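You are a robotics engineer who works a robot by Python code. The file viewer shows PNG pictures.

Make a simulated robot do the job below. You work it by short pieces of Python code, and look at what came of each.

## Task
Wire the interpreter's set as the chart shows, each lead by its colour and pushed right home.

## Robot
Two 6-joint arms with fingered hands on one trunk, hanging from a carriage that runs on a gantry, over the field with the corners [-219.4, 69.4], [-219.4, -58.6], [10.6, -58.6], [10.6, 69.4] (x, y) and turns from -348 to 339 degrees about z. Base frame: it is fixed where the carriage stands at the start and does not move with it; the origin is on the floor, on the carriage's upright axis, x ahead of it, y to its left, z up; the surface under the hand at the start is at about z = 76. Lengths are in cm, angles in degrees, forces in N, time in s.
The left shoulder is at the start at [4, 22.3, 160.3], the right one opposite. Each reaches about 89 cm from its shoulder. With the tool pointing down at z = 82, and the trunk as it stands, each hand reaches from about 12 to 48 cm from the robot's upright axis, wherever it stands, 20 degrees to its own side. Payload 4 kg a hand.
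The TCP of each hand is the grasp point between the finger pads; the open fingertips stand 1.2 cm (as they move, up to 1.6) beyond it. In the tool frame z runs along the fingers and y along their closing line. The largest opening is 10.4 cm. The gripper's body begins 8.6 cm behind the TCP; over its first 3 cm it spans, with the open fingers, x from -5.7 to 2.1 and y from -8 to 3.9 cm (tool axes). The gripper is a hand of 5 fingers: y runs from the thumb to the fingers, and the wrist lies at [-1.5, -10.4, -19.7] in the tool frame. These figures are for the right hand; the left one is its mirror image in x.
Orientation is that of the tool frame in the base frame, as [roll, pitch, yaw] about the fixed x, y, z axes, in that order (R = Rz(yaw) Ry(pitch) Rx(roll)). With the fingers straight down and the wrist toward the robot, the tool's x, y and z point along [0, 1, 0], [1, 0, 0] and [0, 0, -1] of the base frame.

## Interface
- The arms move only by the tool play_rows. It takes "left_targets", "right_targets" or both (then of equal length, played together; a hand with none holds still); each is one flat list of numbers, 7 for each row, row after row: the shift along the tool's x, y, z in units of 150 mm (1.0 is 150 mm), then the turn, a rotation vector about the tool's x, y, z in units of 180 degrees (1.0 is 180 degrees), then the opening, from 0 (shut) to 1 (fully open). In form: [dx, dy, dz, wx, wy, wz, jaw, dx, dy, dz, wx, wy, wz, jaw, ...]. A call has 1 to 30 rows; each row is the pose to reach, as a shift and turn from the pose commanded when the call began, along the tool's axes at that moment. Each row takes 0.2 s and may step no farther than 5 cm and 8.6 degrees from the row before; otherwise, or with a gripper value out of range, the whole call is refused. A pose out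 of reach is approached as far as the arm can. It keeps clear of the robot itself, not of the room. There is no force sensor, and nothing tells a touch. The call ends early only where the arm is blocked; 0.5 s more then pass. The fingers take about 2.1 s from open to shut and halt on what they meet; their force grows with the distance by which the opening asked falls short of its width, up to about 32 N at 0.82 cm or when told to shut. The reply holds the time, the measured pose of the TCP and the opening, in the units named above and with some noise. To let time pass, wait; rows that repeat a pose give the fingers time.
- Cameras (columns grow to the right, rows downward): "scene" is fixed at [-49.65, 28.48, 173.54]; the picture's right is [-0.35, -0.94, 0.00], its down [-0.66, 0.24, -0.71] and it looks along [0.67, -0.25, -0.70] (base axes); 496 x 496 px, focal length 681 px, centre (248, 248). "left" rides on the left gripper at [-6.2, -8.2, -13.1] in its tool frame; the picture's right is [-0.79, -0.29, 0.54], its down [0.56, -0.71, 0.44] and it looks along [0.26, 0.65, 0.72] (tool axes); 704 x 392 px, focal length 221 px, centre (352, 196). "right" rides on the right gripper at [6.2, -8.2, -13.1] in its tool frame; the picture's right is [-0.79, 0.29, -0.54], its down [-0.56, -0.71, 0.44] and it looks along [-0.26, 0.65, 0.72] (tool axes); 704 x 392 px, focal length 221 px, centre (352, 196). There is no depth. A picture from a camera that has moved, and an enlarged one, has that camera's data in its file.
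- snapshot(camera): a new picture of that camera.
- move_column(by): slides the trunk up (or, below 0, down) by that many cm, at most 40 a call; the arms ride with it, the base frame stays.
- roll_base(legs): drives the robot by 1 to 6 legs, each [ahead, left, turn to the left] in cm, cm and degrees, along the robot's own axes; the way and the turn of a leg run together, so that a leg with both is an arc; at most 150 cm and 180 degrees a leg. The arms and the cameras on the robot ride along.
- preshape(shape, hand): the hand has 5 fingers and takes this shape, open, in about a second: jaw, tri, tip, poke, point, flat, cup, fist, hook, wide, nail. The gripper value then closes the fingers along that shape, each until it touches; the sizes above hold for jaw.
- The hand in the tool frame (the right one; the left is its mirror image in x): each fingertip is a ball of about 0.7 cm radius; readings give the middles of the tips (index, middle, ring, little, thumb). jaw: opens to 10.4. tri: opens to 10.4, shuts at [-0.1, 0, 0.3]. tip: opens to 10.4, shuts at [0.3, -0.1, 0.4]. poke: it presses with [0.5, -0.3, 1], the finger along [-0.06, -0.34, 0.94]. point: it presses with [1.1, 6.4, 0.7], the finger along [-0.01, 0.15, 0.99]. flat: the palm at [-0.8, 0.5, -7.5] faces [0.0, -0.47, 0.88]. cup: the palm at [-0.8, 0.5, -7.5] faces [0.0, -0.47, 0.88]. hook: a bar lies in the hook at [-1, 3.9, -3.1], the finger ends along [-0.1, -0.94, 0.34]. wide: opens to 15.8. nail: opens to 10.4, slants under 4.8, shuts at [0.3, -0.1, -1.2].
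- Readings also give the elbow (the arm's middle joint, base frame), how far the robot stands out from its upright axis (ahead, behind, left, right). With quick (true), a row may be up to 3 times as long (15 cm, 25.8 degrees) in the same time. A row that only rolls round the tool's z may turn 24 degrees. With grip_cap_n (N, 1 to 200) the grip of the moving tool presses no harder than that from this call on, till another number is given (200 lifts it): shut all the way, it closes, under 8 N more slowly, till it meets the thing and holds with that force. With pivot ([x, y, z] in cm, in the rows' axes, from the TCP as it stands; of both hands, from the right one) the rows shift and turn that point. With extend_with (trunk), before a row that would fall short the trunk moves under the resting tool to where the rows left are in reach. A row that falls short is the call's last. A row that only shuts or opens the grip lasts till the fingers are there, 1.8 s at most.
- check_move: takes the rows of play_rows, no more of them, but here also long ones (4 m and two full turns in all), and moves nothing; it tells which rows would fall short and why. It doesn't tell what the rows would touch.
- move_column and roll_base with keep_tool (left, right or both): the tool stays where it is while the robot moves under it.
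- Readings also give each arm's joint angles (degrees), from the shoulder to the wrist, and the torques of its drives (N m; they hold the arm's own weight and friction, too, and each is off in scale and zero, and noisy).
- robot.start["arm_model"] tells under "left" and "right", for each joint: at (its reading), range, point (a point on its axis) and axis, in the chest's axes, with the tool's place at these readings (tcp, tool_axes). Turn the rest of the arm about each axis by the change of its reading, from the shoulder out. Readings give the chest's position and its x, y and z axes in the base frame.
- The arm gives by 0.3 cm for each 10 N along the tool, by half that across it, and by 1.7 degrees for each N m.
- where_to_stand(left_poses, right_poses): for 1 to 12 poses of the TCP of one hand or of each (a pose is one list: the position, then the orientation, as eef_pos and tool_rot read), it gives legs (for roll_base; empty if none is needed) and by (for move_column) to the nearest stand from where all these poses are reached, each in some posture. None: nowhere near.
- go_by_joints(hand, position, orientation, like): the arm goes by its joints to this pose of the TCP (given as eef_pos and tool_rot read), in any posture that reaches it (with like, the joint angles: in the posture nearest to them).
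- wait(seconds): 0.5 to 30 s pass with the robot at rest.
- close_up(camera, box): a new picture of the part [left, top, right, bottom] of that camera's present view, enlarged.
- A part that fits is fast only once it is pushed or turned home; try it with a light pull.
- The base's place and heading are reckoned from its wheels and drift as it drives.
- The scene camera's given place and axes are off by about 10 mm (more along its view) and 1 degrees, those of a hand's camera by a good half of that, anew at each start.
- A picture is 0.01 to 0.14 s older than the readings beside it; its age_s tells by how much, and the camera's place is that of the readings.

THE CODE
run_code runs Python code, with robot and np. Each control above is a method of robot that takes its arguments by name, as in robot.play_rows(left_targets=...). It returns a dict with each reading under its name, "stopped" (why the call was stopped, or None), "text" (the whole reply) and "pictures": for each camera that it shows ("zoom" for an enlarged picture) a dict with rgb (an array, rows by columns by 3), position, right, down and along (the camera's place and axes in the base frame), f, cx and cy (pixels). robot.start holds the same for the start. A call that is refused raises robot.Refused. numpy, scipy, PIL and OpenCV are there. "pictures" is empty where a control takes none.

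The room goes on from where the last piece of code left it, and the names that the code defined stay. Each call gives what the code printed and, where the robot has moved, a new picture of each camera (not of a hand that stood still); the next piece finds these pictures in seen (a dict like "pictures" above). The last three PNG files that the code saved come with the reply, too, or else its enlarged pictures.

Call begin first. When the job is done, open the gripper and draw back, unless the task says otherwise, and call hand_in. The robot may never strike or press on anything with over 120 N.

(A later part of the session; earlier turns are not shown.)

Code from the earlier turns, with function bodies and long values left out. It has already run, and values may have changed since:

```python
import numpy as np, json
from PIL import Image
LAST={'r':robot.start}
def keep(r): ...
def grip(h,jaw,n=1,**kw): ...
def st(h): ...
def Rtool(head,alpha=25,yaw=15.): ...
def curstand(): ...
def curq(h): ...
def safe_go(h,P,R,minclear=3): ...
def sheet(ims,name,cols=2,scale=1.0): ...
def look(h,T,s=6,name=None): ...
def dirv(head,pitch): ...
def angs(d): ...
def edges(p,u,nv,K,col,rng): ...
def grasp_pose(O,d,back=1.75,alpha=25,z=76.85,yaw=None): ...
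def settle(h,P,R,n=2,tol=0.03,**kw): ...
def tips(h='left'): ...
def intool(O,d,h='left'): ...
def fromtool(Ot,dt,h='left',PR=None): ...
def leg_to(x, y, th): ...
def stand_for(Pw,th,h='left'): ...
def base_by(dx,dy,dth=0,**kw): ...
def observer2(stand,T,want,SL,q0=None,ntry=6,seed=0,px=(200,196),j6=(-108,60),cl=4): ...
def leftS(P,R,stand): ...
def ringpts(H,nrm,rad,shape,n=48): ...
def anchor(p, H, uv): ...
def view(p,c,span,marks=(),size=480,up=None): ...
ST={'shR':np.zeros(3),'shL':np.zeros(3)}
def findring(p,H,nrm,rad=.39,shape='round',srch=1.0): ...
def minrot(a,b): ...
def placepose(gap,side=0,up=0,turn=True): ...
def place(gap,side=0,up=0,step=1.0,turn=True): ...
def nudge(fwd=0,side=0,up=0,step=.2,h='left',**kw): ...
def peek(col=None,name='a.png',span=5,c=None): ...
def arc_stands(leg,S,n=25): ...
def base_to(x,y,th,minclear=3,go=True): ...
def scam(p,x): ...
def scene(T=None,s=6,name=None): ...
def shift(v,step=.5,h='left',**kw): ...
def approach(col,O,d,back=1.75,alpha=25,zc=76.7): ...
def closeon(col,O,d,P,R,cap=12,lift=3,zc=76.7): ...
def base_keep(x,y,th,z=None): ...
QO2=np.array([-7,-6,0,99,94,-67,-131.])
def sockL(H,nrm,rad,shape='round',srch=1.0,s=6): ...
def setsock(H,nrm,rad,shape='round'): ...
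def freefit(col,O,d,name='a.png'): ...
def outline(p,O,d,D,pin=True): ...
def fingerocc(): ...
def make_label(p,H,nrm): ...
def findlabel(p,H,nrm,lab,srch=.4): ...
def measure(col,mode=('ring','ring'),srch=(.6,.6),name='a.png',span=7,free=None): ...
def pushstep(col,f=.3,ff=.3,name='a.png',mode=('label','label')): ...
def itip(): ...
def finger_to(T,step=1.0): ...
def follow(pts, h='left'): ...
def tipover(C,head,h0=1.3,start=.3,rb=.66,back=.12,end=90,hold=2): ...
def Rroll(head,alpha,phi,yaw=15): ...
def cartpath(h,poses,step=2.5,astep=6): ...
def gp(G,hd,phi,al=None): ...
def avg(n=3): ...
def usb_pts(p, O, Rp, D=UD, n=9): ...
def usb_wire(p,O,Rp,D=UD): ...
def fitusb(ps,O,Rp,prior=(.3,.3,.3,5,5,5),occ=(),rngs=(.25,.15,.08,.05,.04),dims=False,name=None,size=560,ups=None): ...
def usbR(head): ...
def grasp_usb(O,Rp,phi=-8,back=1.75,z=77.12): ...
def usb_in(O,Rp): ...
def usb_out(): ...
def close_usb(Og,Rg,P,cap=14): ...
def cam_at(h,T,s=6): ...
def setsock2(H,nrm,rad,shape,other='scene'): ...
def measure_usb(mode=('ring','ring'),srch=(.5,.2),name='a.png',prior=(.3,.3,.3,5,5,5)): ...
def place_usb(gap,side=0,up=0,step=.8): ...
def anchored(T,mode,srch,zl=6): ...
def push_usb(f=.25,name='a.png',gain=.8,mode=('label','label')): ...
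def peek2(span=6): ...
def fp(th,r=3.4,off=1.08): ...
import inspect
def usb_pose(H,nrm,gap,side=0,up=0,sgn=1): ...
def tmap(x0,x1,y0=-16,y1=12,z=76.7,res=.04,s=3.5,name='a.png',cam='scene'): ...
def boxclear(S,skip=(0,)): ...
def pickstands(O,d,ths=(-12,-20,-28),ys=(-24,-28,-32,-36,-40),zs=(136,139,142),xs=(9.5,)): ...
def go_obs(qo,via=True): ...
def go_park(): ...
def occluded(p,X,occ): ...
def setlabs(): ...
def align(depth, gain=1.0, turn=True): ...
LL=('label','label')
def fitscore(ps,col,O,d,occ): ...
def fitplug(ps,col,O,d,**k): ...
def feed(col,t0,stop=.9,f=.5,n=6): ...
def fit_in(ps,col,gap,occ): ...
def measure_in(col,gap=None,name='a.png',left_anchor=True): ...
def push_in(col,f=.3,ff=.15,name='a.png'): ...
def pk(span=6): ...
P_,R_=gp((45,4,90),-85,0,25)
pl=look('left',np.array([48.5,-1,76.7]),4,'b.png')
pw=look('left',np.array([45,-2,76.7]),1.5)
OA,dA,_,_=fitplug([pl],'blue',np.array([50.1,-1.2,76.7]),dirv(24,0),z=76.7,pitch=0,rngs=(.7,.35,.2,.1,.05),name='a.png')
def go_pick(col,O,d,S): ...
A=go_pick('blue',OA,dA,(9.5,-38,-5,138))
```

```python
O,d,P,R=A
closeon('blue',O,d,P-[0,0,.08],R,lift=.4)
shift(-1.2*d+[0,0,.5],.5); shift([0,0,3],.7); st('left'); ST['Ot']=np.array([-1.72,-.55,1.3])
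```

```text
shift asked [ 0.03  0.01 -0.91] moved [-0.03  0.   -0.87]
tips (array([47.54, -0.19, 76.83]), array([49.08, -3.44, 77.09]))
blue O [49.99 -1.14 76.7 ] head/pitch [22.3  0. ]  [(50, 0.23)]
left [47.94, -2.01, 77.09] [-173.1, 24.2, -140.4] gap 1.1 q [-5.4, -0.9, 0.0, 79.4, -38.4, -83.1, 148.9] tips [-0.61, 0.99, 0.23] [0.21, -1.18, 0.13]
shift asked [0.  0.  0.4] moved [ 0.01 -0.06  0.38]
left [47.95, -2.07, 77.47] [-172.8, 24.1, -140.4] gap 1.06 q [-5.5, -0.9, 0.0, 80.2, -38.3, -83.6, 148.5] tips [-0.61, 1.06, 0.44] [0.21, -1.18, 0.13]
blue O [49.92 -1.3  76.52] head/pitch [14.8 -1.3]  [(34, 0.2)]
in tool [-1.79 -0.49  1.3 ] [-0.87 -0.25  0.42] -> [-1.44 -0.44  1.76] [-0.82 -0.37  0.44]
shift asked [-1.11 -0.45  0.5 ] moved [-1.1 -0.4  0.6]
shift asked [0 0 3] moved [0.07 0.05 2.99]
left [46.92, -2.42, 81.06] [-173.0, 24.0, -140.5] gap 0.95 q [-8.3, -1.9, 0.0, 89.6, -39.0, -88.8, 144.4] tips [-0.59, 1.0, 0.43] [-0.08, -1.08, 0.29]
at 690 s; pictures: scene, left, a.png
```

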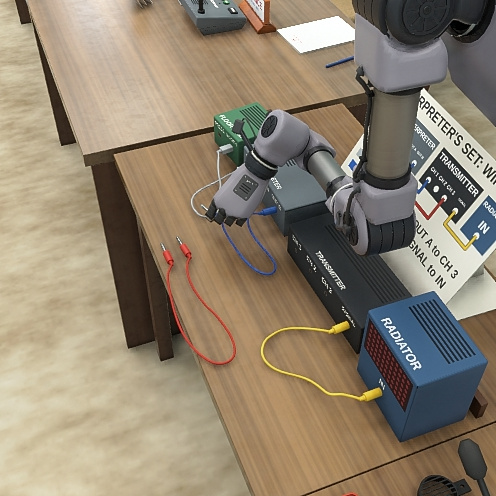

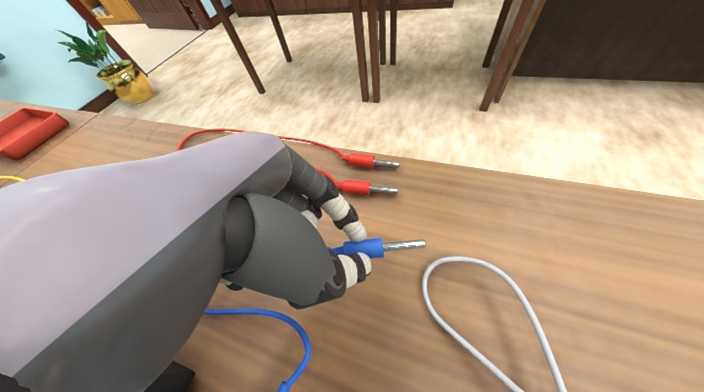

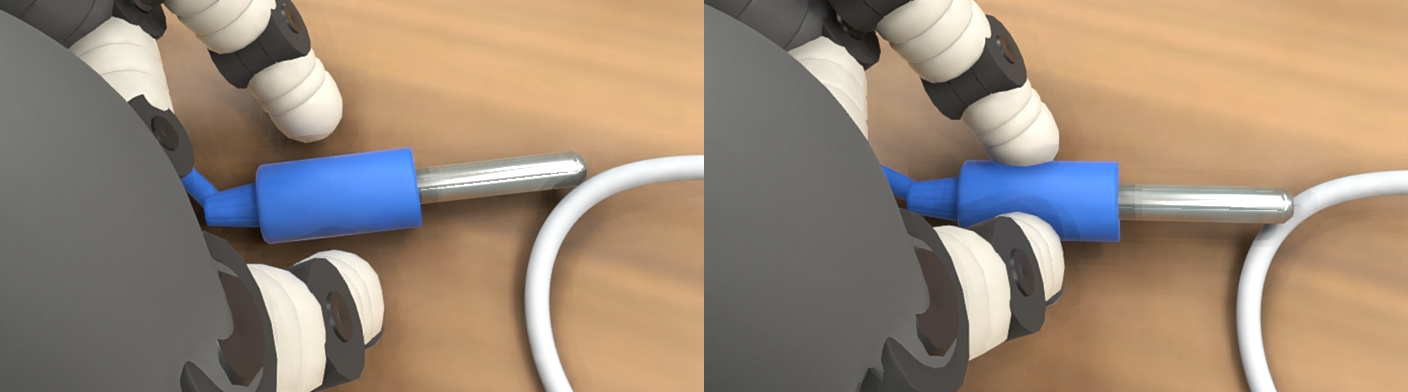

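```python
keep(robot.move_column(by=4)); st('left')
r=base_to(*stand_for((45.5,-2),-55))
a=scene(np.array([40,-3,79.]),3)['rgb']
if r: r=base_to(*stand_for((43,-2),-95))
st('left'); print(fromtool(ST['Ot'],ST['dt'])); Image.fromarray(a).save('a.png')
```

```text
left [46.92, -2.42, 84.99] [-173.1, 24.1, -140.6] gap 0.95 q [-8.3, -1.8, 0.0, 89.9, -39.0, -89.0, 144.2] tips [-0.59, 1.0, 0.43] [-0.08, -1.08, 0.29]
clear {'left': np.float64(7.0), 'right': np.float64(11.8)} max x 9.6 tcp path [[47.0, -2.0], [47.0, -2.0], [46.0, -2.0], [46.0, -2.0], [46.0, -2.0]]
stand [ -5.9   3.8 -54.7 141.7]
clear {'left': np.float64(8.2), 'right': np.float64(11.8)} max x 7.3 tcp path [[45.0, -2.0], [45.0, -2.0], [44.0, -2.0], [43.0, -2.0], [43.0, -2.0]]
stand [  7.4  35.3 -95.2 141.7]
left [42.89, -2.17, 85.06] [-172.7, 24.0, 129.1] gap 0.97 q [-8.5, -1.8, 0.0, 90.2, -38.7, -88.7, 143.9] tips [-0.59, 1.0, 0.43] [-0.08, -1.08, 0.29]
(array([43.64, -4.22, 84.65]), array([ 0.25, -0.97, -0.02]))
at 696 s; pictures: scene, right, left, a.png
```

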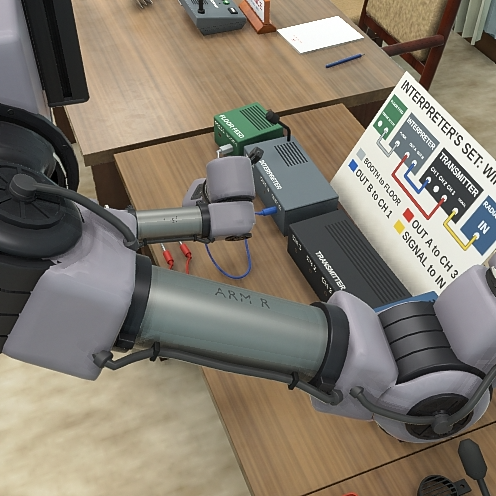

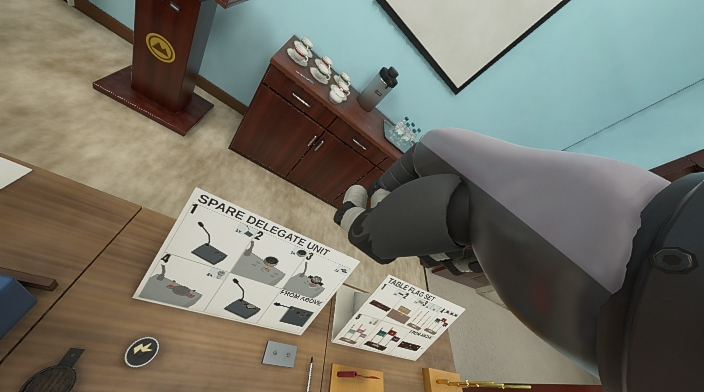

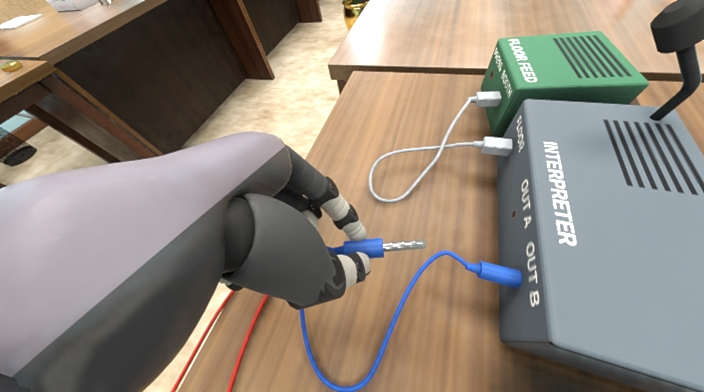

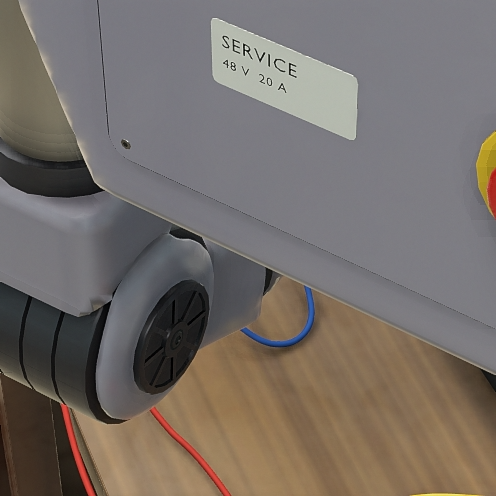

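```python
r=base_to(*stand_for((38,-2.5),-94)); a=LAST['r']['pictures']['left']['rgb'] if 'left' in LAST['r']['pictures'] else robot.snapshot(camera='left')['pictures']['left']['rgb']
Image.fromarray(a).save('b.png')
if r: r=base_to(*stand_for((33,-3),-93))
st('left'); Image.fromarray(scene(np.array([38,-3,79.]),3)['rgb']).save('a.png')
```

```text
clear {'left': np.float64(8.2), 'right': np.float64(22.7)} max x 7.4 tcp path [[43.0, -2.0], [42.0, -2.0], [40.0, -2.0], [39.0, -2.0], [38.0, -3.0]]
stand [  1.9  34.2 -94.  141.7]
clear {'left': np.float64(8.2), 'right': np.float64(22.1)} max x 1.9 tcp path [[38.0, -3.0], [37.0, -3.0], [35.0, -3.0], [34.0, -3.0], [33.0, -3.0]]
stand [ -3.6  33.1 -93.  141.8]
left [33.14, -3.03, 85.21] [-172.7, 23.9, 131.1] gap 0.97 q [-8.5, -1.8, 0.0, 90.2, -38.7, -88.7, 143.9] tips [-0.59, 1.0, 0.43] [-0.08, -1.08, 0.29]
at 699 s; pictures: scene, right, left, b.png, a.png
```

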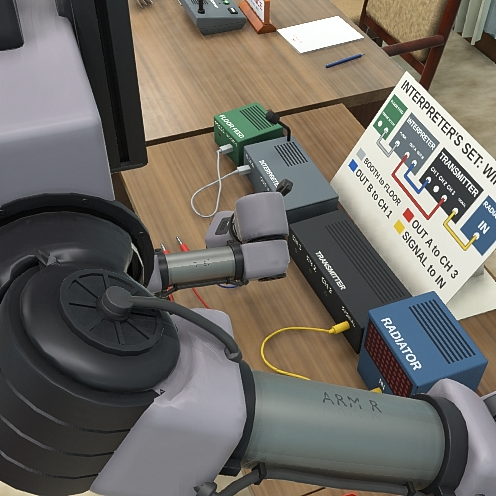

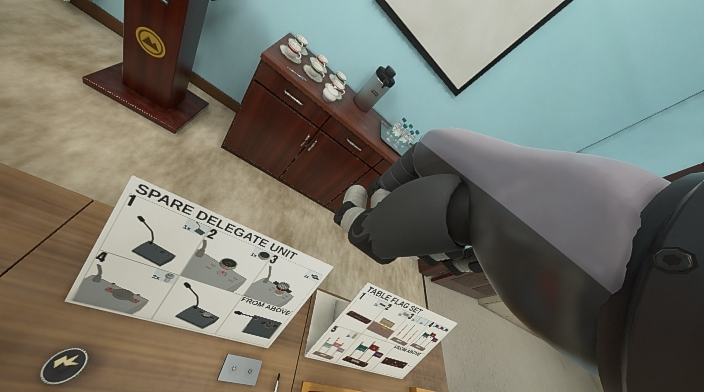

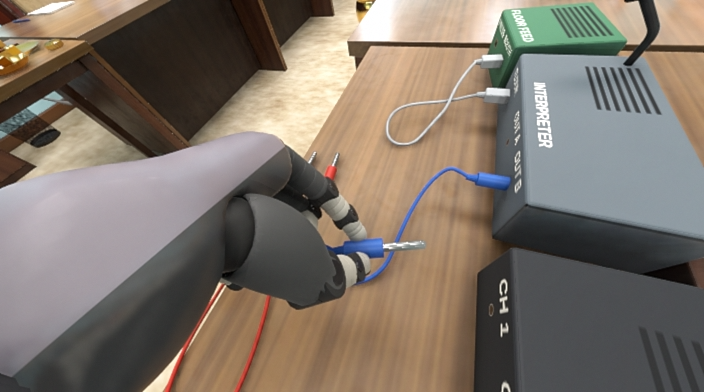

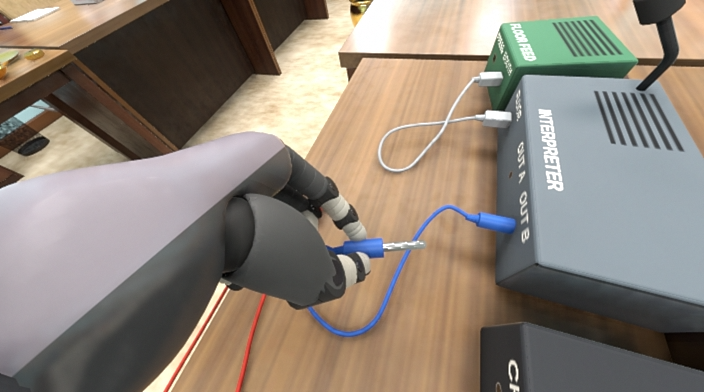

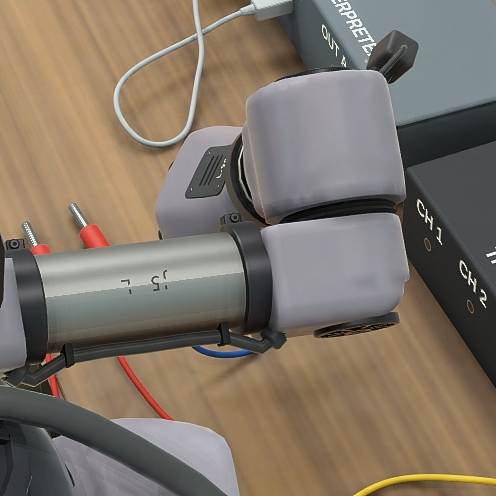

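```python
base_keep(0,38.5,-92,140)
n1=dirv(-88,0)
a=sockL(np.array([33.0,-13.75,80]),n1,.39); b=sockL(np.array([27.1,-13.95,80]),n1,.39); print(a[:2],b[:2]); sheet([a[2],b[2]],'a.png')
H1=a[0];S=curstand()
R_=minrot(Rtool(-88)@ST['dt'],n1)@Rtool(-88)
q,e,SL=leftS(H1-2*n1-R_@ST['Ot'],R_,S);print(q.round(0),e)
qo=observer2(S,H1-2*n1,H1+[-30,10,9],SL,q0=QO2,ntry=2,cl=5)
```

```text
stand [ -0.1  38.5 -92.  140. ]
left [33.11, -3.02, 85.18] [-172.7, 23.9, 131.3] gap 0.96 q [1.2, -7.2, 0.0, 82.8, -44.2, -90.6, 142.3] tips [-0.59, 1.0, 0.43] [0.13, -0.98, 0.17]
(array([ 33.25, -13.65,  80.  ]), np.float32(16.985394)) (array([ 27.58, -13.83,  80.  ]), np.float32(0.07258715))
[  8.  -5.   0.  66. -45. -73. 140.] 2.277619784359467e-14
obs q [  -1.   -7.    0.   86.   95.  -78. -155.] cam [-9.  2. 88.] px 190 191 env 4.9 arm 10.8 cost 9.8
at 703 s; pictures: scene, right, a.png
```

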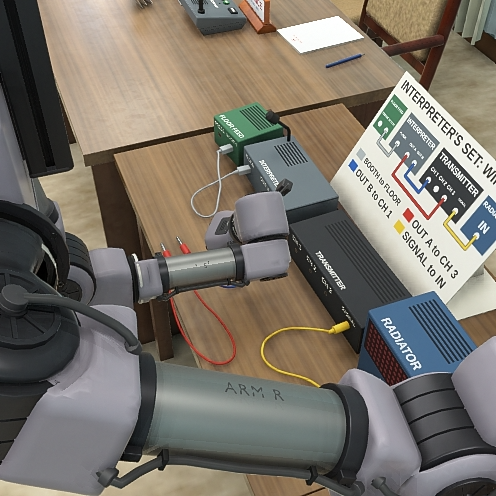

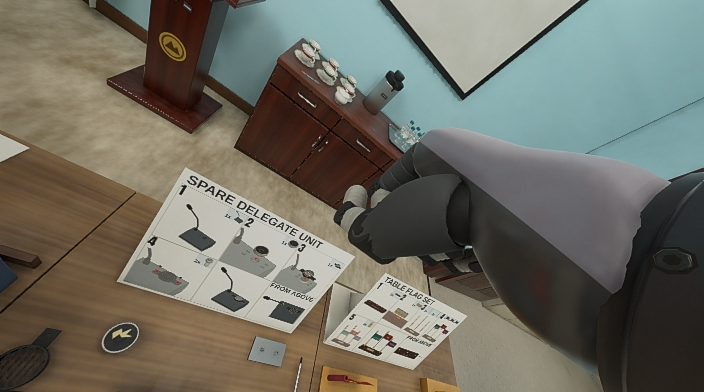

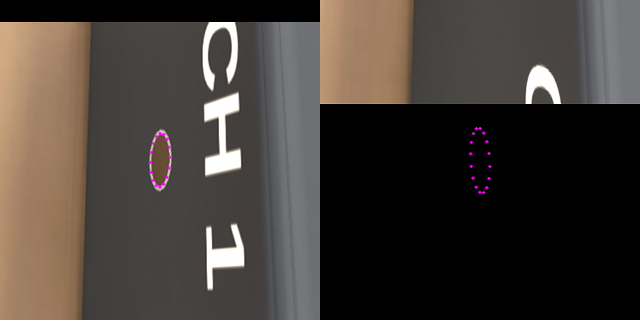

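```python
qo[6]=max(qo[6],-150)
r=go_obs(qo)
if r:
    setsock(H1,n1,.39); ST['labs']=setlabs()
    place(6.5,0,2); measure('blue')
```

```text
(np.float64(10.4), np.float64(23.3))
(np.float64(5.1), np.float64(13.0))
(np.float64(4.9), np.float64(10.8))
right [3.43, -5.04, 95.13] [109.2, 51.7, 61.3] gap 0.04 q [-0.4, -6.8, 0.0, 85.4, 95.5, -78.2, -150.5] tips [0.65, -0.5, -5.74] [2.03, 1.78, -1.94]
right ring 10.7 [-0.17 -0.2  -0.5 ]
left 15.7 [ 0.01  0.01 -0.  ]
right 10.5 [0. 0. 0.]
pose err [ 0.01 -0.14 -0.1 ]
blue O [33.07 -7.24 81.82] head/pitch [-82.9   0.6]  [(53, 0.38), (50, 0.68)]
anchor [11.4, 10.2] shL [ 0.01  0.07 -0.03] shR [-0.17 -0.23 -0.47] | pinch back 1.81 above axis 0.30
TIP side 0.31 up 1.85 depth -3.42 | body gap 6.41 | yaw err 5.1 pitch 0.6
at 713 s; pictures: scene, right, left, c.png, a.png
```

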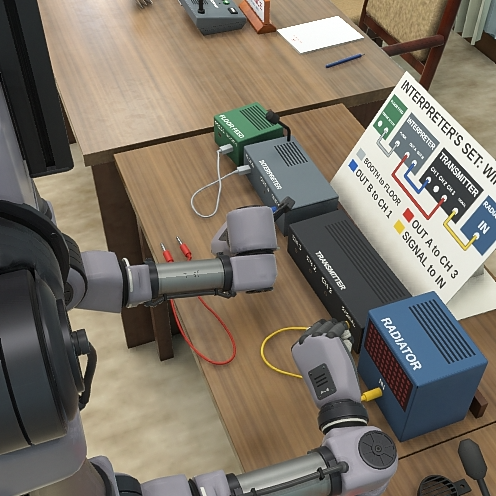

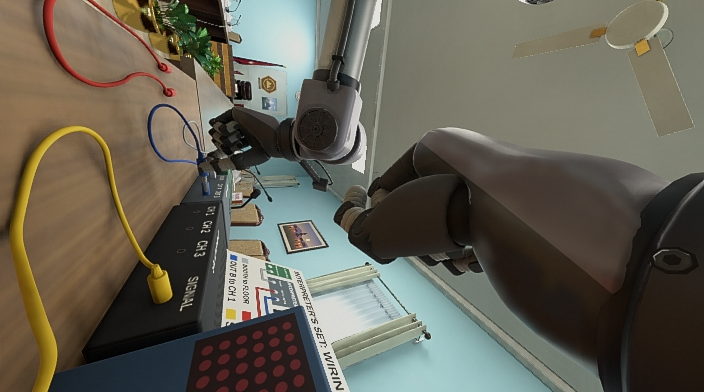

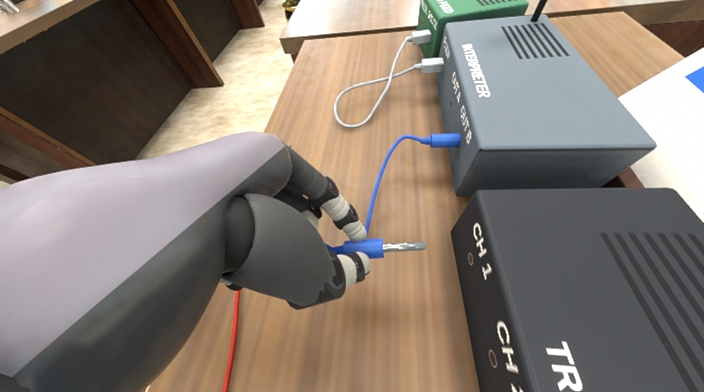

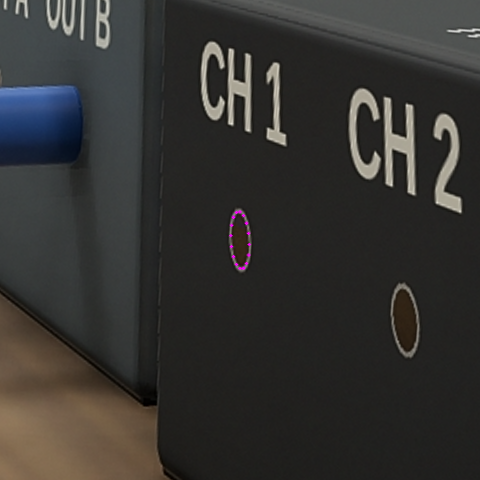

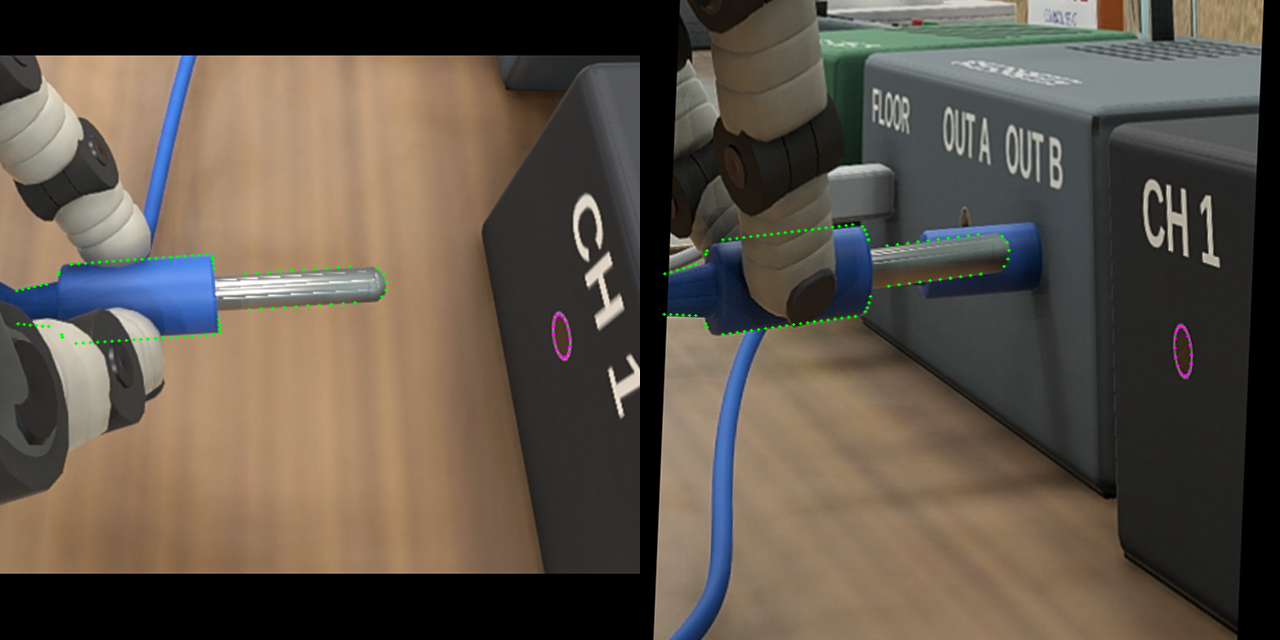

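```python
place(4.3,0,0,step=.7); measure('blue',name='b.png'); ST['labs']=setlabs()
align(-.6,.7); measure('blue',LL,(.3,.3)); e1=ST['e'].copy()
nudge(.3,0,0,step=.15); measure('blue',LL,(.3,.3)); print(e1,ST['e'])
```

```text
pose err [-0.08  0.09 -0.04]
blue O [33.1  -9.36 79.98] head/pitch [-88.5   0.1]  [(53, 0.54), (49, 0.38)]
anchor [13.2, 9.9] shL [ 0.06 -0.03  0.03] shR [-0.17 -0.23 -0.47] | pinch back 1.81 above axis 0.35
TIP side -0.03 up -0.01 depth -1.29 | body gap 4.29 | yaw err -0.5 pitch 0.1
left 14.0 [ 0. -0.  0.]
right 9.8 [0. 0. 0.]
blue O [33.13 -9.95 80.03] head/pitch [-88.    0.1]  [(49, 0.59), (49, 0.68)]
anchor [121.4, 92.6] shL [0.16 0.12 0.02] shR [-0.17 -0.23 -0.47] | pinch back 1.81 above axis 0.36
TIP side 0.01 up 0.03 depth -0.70 | body gap 3.70 | yaw err 0.0 pitch 0.1
asked 0.30 0.00 0.00 moved 0.24 0.15 0.06 dtorque [ 0.1 -0.3  0.2  0.1  0.  -0.1  0. ] tips [-0.59, 1.0, 0.43] [-0.01, -1.05, 0.25]
blue O [ 33.09 -10.34  80.02] head/pitch [-88.1   0.2]  [(49, 0.59), (45, 0.34)]
anchor [113.5, 95.4] shL [-0.04 -0.05 -0.01] shR [-0.17 -0.23 -0.48] | pinch back 1.81 above axis 0.39
TIP side -0.04 up 0.03 depth -0.31 | body gap 3.31 | yaw err -0.1 pitch 0.2
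[-0.7   0.01  0.03] [-0.31 -0.04  0.03]
at 718 s; pictures: scene, left, b.png, a.png
```

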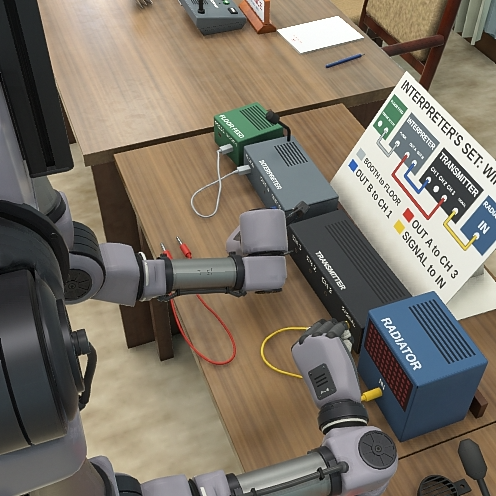

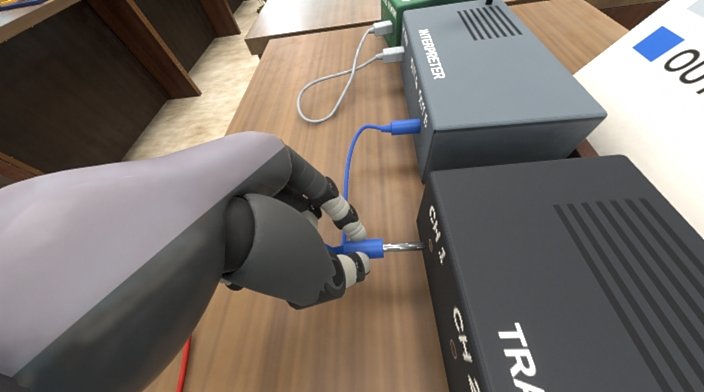

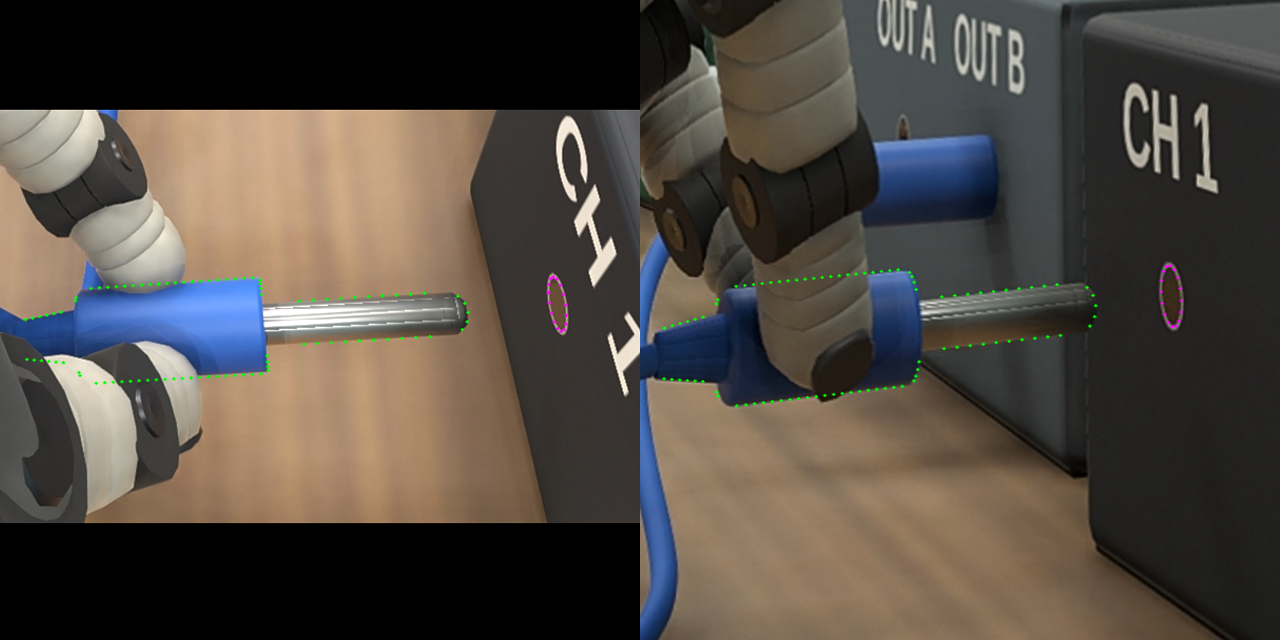

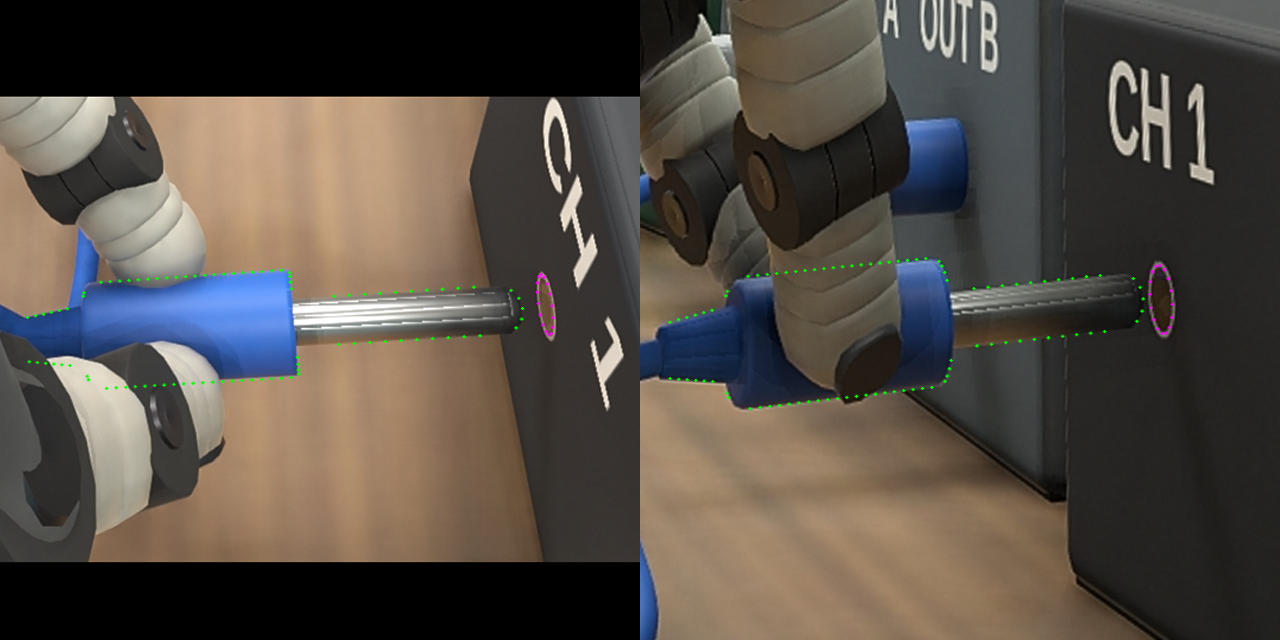

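```python
t0=avg(2)[0]
nudge(.7,.02,-.03,step=.1); measure('blue',LL,(.3,.3),name='b.png'); print(avg(1)[0]-t0)
if ST['e'][0]>.25: feed('blue',t0,stop=1.4,f=.45)
```

```text
asked 0.70 0.02 -0.03 moved 0.85 -0.03 -0.15 dtorque [ 1.   0.3  0.3 -0.1  0.  -0.1 -0. ] tips [-0.59, 1.0, 0.43] [-0.01, -1.05, 0.25]
blue O [ 33.22 -11.07  79.98] head/pitch [-88.1   0.6]  [(46, 0.47), (41, 0.72)]
anchor [111.6, 92.8] shL [0.09 0.06 0.01] shR [-0.17 -0.23 -0.47] | pinch back 1.82 above axis 0.34
TIP side 0.05 up 0.01 depth 0.42 | body gap 2.58 | yaw err -0.1 pitch 0.6
[ 0.5  0.1 -0.4  0.3 -0.1  0.  -0.1]
asked 0.45 -0.01 0.03 moved 0.37 0.17 -0.01 dtorque [ 0.1 -0.6 -0.1 -0.4  0.1  0.2  0. ] tips [-0.59, 1.0, 0.43] [0.13, -1.06, 0.13]
blue O [ 33.18 -11.45  79.98] head/pitch [-88.5  -0.1]  [(40, 0.55), (37, 0.26)]
anchor [115.0, 87.9] shL [-0.08 -0.   -0.03] shR [-0.17 -0.23 -0.47] | pinch back 1.85 above axis 0.23
TIP side -0.02 up -0.02 depth 0.80 | body gap 2.20 | yaw err -0.5 pitch -0.1
load [ 0.4 -0.1 -0.2  0.   0.   0.   0. ]
asked 0.45 -0.02 -0.00 moved 0.24 -0.21 0.06 dtorque [ 1.9 -0.4 -0.5 -0.  -0.2  0.5  0.1] tips [-0.59, 1.0, 0.43] [0.11, -0.97, 0.24]
blue O [ 33.2  -11.75  79.95] head/pitch [-88.1   0.9]  [(37, 0.57), (36, 0.54)]
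anchor [110.0, 82.2] shL [ 0.03 -0.06  0.01] shR [-0.17 -0.23 -0.47] | pinch back 1.74 above axis 0.37
TIP side 0.01 up -0.00 depth 1.10 | body gap 1.90 | yaw err -0.1 pitch 0.9
load [ 2.7 -0.4  0.1  0.7 -0.1  0.5  0. ]
at 726 s; pictures: scene, left, b.png, a.png
```

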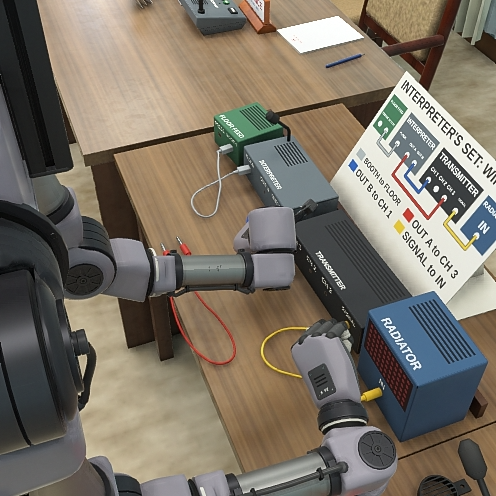

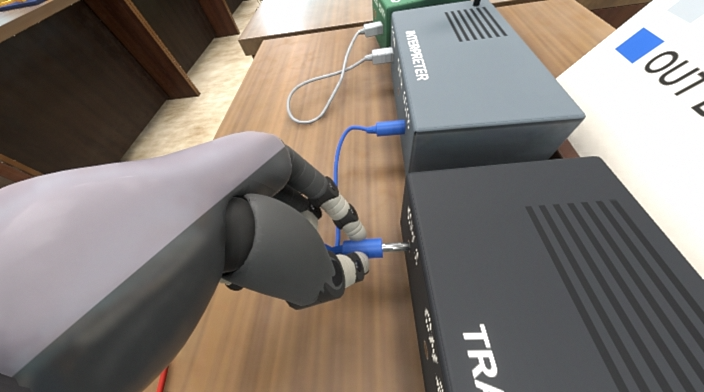

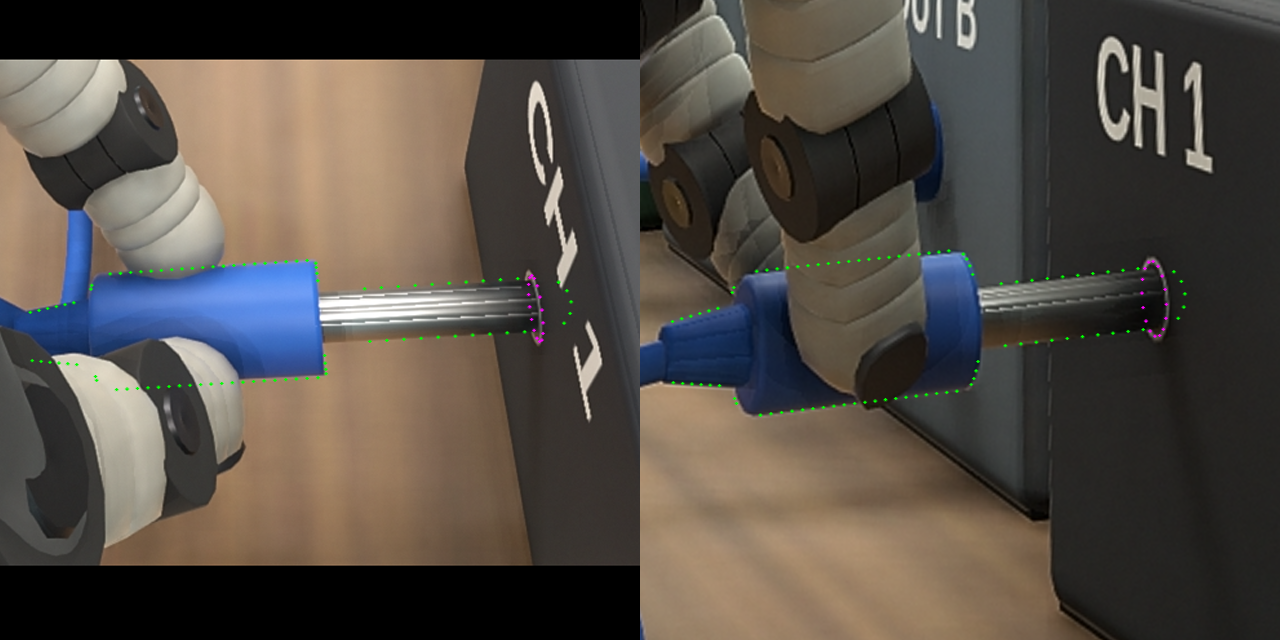

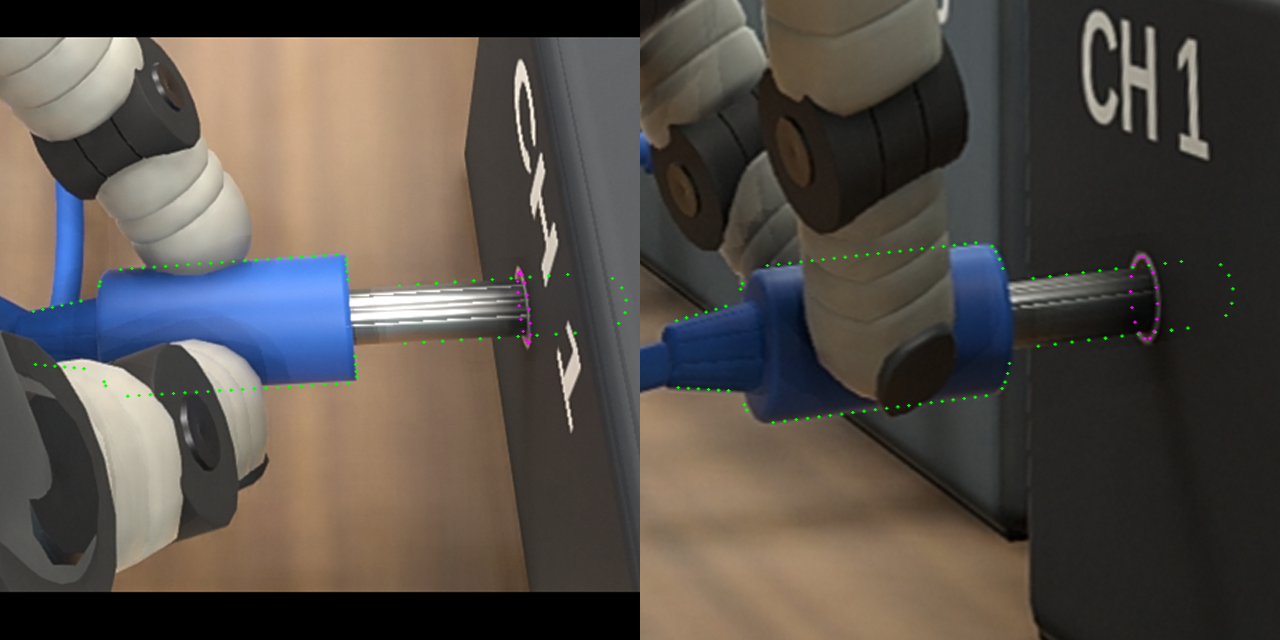

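```python
push_in('blue',.3,0.05); push_in('blue',.3,0.0,'b.png')
def pinchoff():
    t=tips();w=(t[0]+t[1])/2+ST['shL']-ST['O'];d=ST['d'];U=np.array([-ST['n'][1],ST['n'][0],0]);v=w-(w@d)*d
    return -w@d,v@U,v[2]
def regrasp(col):
    global t0
    nudge(-.3,0,-.1); grip('left',.22,2); g=3-ST['e'][0]; measure_in(col,g); b,s,u=pinchoff()
    nudge(b-1.8,-s,-(u+.0)); measure_in(col,g,'c.png'); t0=avg(2)[0]; print(t0)
    grip('left',0,2,grip_cap_n=12); grip('left',0,1,grip_cap_n=18); st('left'); measure_in(col,g); print('load',avg(1)[0]-t0)
if ST['e'][0]>1.4: regrasp('blue')
```

```text
asked 0.30 -0.01 0.06 moved 0.13 0.01 0.17 dtorque [ 0.5 -0.2 -0.1 -0.1 -0.1  0.2 -0. ] tips [-0.64, 1.12, 0.34] [0.1, -1.01, 0.22]
IN gap 1.71 yaw 0.0 pitch 0.4 | pinch back 1.79 side -0.02 above axis 0.53 anchor [89.9, 78.7] shL [-0.04 -0.16 -0.01]
   load [ 3.3 -0.3 -0.3  0.8 -0.2  0.8  0.1]
asked 0.30 0.00 0.02 moved 0.49 -0.02 -0.11 dtorque [-0.7  0.3 -0.2 -0.4  0.1 -0.2 -0.1] tips [-0.64, 1.12, 0.34] [-0.05, -0.96, 0.16]
IN gap 1.18 yaw -0.1 pitch -0.3 | pinch back 1.79 side 0.05 above axis 0.41 anchor [78.3, 82.0] shL [ 0.06 -0.13  0.03]
   load [ 2.5 -0.1 -0.7  0.5 -0.2  0.5  0. ]
asked -0.30 0.00 -0.10 moved -0.17 0.09 -0.08 dtorque [-3.2 -0.2  0.4 -0.9  0.2 -1.  -0.1] tips [-0.61, 1.05, 0.41] [-0.11, -1.08, 0.36]
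IN gap 1.25 yaw -0.1 pitch 1.3 | pinch back 1.81 side -0.12 above axis 0.36 anchor [83.9, 79.9] shL [-0.01 -0.13 -0.02]
asked 0.01 0.12 -0.36 moved -0.02 0.09 -0.39 dtorque [ 0.6  0.1 -0.3 -0.1 -0.1  0.  -0. ] tips [-0.69, 1.75, 0.39] [-0.01, -1.99, 0.34]
IN gap 1.27 yaw 0.5 pitch 1.4 | pinch back 1.88 side -0.01 above axis -0.00 anchor [79.1, 82.3] shL [-0.02 -0.06 -0.01]
[10.6 -0.2 -0.2  6.7 -1.4 -0.1  0. ]
left [33.05, -9.98, 80.17] [-172.4, 24.5, 112.4] gap 1.05 q [7.3, -4.0, 0.0, 66.2, -43.5, -70.7, 135.3] tips [-0.54, 1.11, 0.48] [0.1, -1.11, 0.23]
IN gap 0.88 yaw 0.2 pitch 1.7 | pinch back 2.43 side 0.10 above axis 0.11 anchor [96.6, 24.0] shL [ 0.08 -0.02  0.02]
load [-1.4 -0.8  0.2 -0.2  0.  -0.2 -0. ]
at 740 s; pictures: scene, left, b.png, c.png, a.png
```

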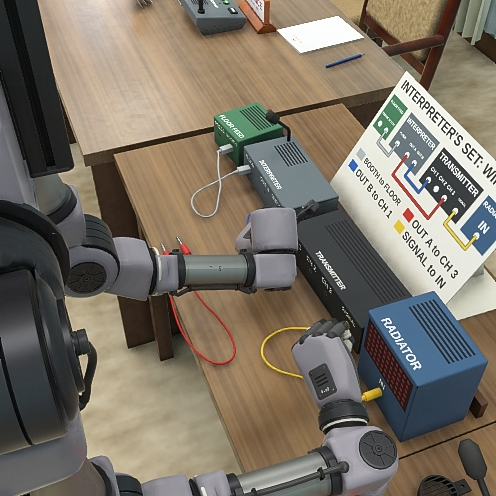

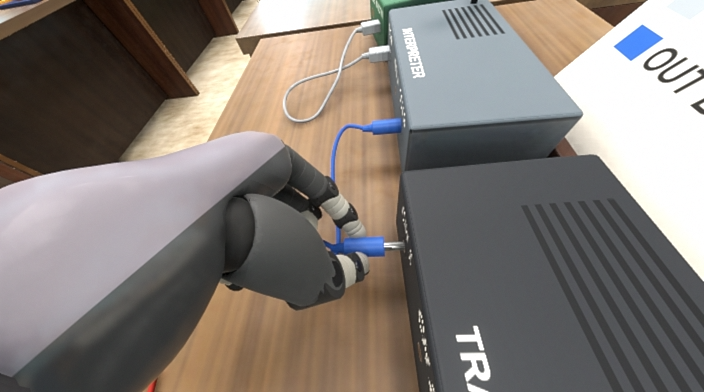

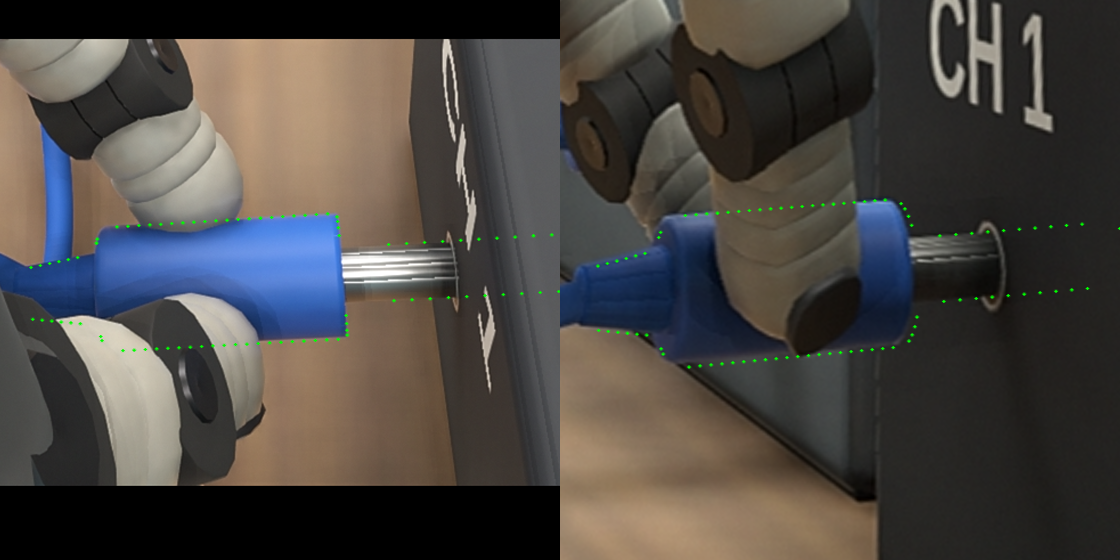

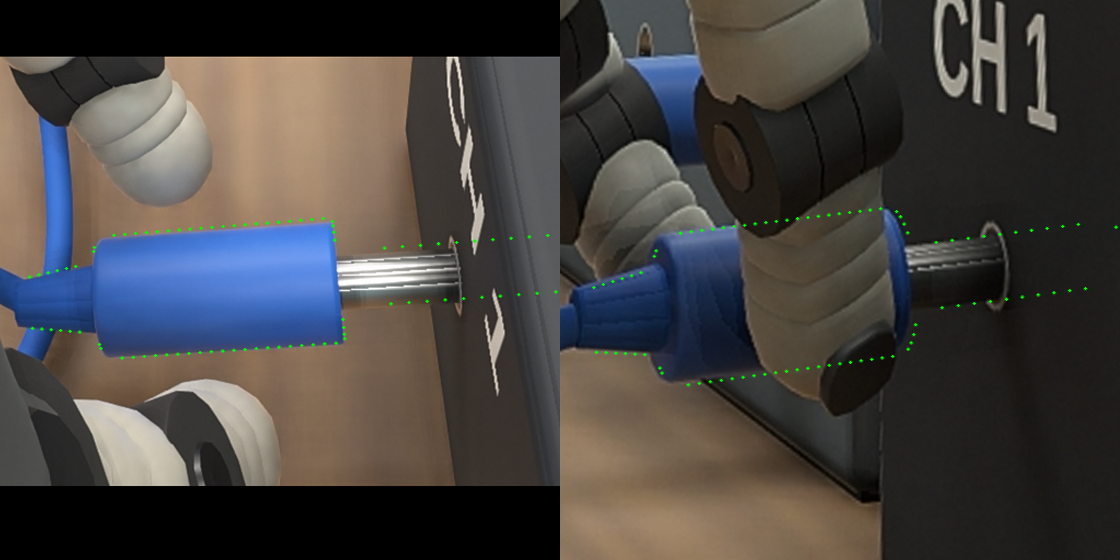

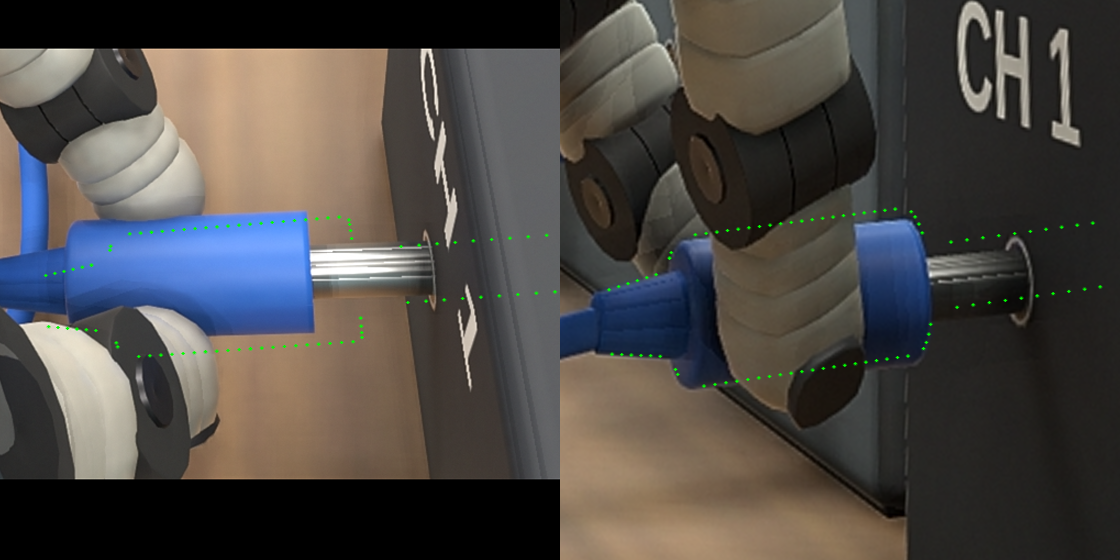

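```python
src=inspect.getsource(measure_in).replace("ST['labs'][i],.3)","ST['labs'][i],.9 if i else .4)").replace("if s>20:","if s>35:"); exec(src)
ST['shL']=np.array([0,-.06,0.]); measure_in('blue',1.3)
```

```text
IN gap 1.31 yaw -1.2 pitch 0.3 | pinch back 1.92 side -0.04 above axis 0.04 anchor [90.4, 76.3] shL [ 0.05 -0.09  0.02]
at 740 s; pictures: scene, a.png
```

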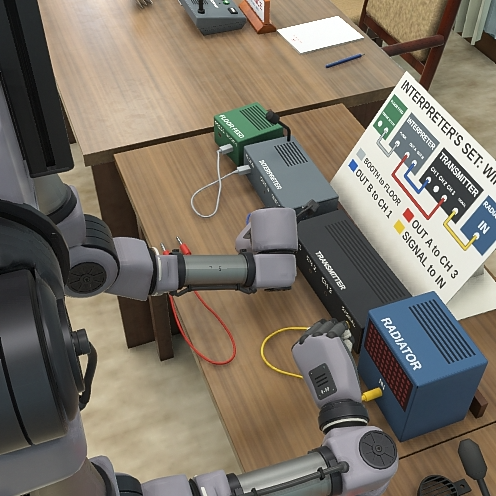

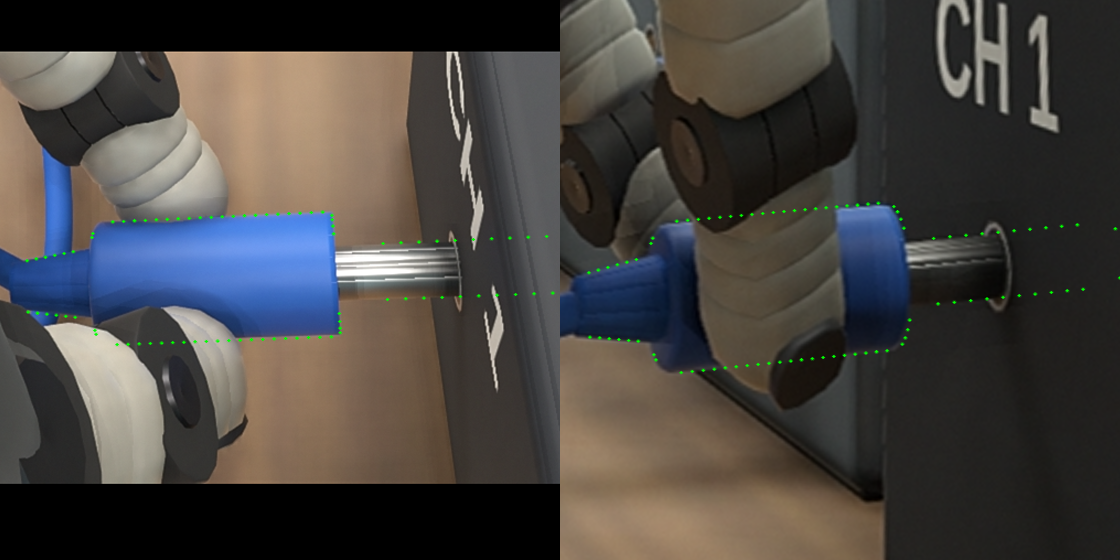

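```python
def push_run(col,n=5,f=.3,ff=.1):
    for i in range(n):
        if 3-ST['e'][0]<.45: break
        push_in(col,f,ff); b,s,u=pinchoff()
        if abs(u)>.5 or b<1.2 or abs(angs(ST['d'])[1])>2.5: print('pause'); break
push_run('blue')
```

```text
asked 0.30 -0.06 0.04 moved 0.06 0.01 0.01 dtorque [ 2.8 -0.4  0.4  0.8 -0.3  0.7  0.2] tips [-0.54, 1.11, 0.48] [0.09, -1.02, 0.19]
IN gap 1.32 yaw -1.4 pitch -0.0 | pinch back 1.91 side 0.01 above axis -0.07 anchor [99.2, 75.8] shL [ 0.05 -0.08  0.01]
   load [ 1.8  0.   0.6  0.5 -0.2  0.6  0.1]
asked 0.30 -0.06 0.03 moved 0.22 -0.11 -0.13 dtorque [ 1.9  0.9 -0.2  0.3  0.   0.6  0. ] tips [-0.6, 1.03, 0.27] [-0.01, -1.08, 0.38]
IN gap 1.20 yaw -0.7 pitch 1.2 | pinch back 1.89 side 0.01 above axis -0.02 anchor [77.0, 78.5] shL [0.13 0.02 0.04]
   load [ 3.6  0.3  0.   0.8 -0.3  1.3  0.2]
asked 0.30 -0.03 0.08 moved 0.10 0.01 0.16 dtorque [ 1.6 -0.9  0.1  0.4 -0.1  0.3 -0. ] tips [-0.6, 1.03, 0.27] [0.09, -1.02, 0.3]
IN gap 1.07 yaw -0.7 pitch 0.8 | pinch back 1.87 side -0.04 above axis 0.08 anchor [79.6, 86.3] shL [ 0.09 -0.02  0.01]
   load [ 4.6 -0.9 -0.1  1.6 -0.4  1.6  0.2]
asked 0.30 -0.03 0.07 moved 0.18 0.01 -0.22 dtorque [ 1.9 -0.1  0.2  0.3 -0.1  0.5  0.1] tips [-0.6, 1.03, 0.27] [-0.02, -1.11, 0.28]
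IN gap 0.97 yaw -0.1 pitch 1.1 | pinch back 1.80 side 0.01 above axis -0.08 anchor [78.9] shL [0.11 0.05 0.01]
   load [ 5.8 -0.3  0.2  2.2 -0.4  2.1  0.3]
asked 0.30 -0.00 0.08 moved 0.35 -0.02 0.27 dtorque [ 0.  -0.6  0.  -0.4 -0.  -0.4 -0.1] tips [-0.6, 1.03, 0.27] [-0.02, -1.11, 0.28]
IN gap 0.47 yaw 0.2 pitch -0.4 | pinch back 1.82 side -0.06 above axis 0.09 anchor [67.7] shL [ 0.06 -0.06  0.01]
   load [ 5.5 -0.5 -0.2  1.8 -0.5  1.7  0.2]
at 749 s; pictures: scene, left, a.png
```

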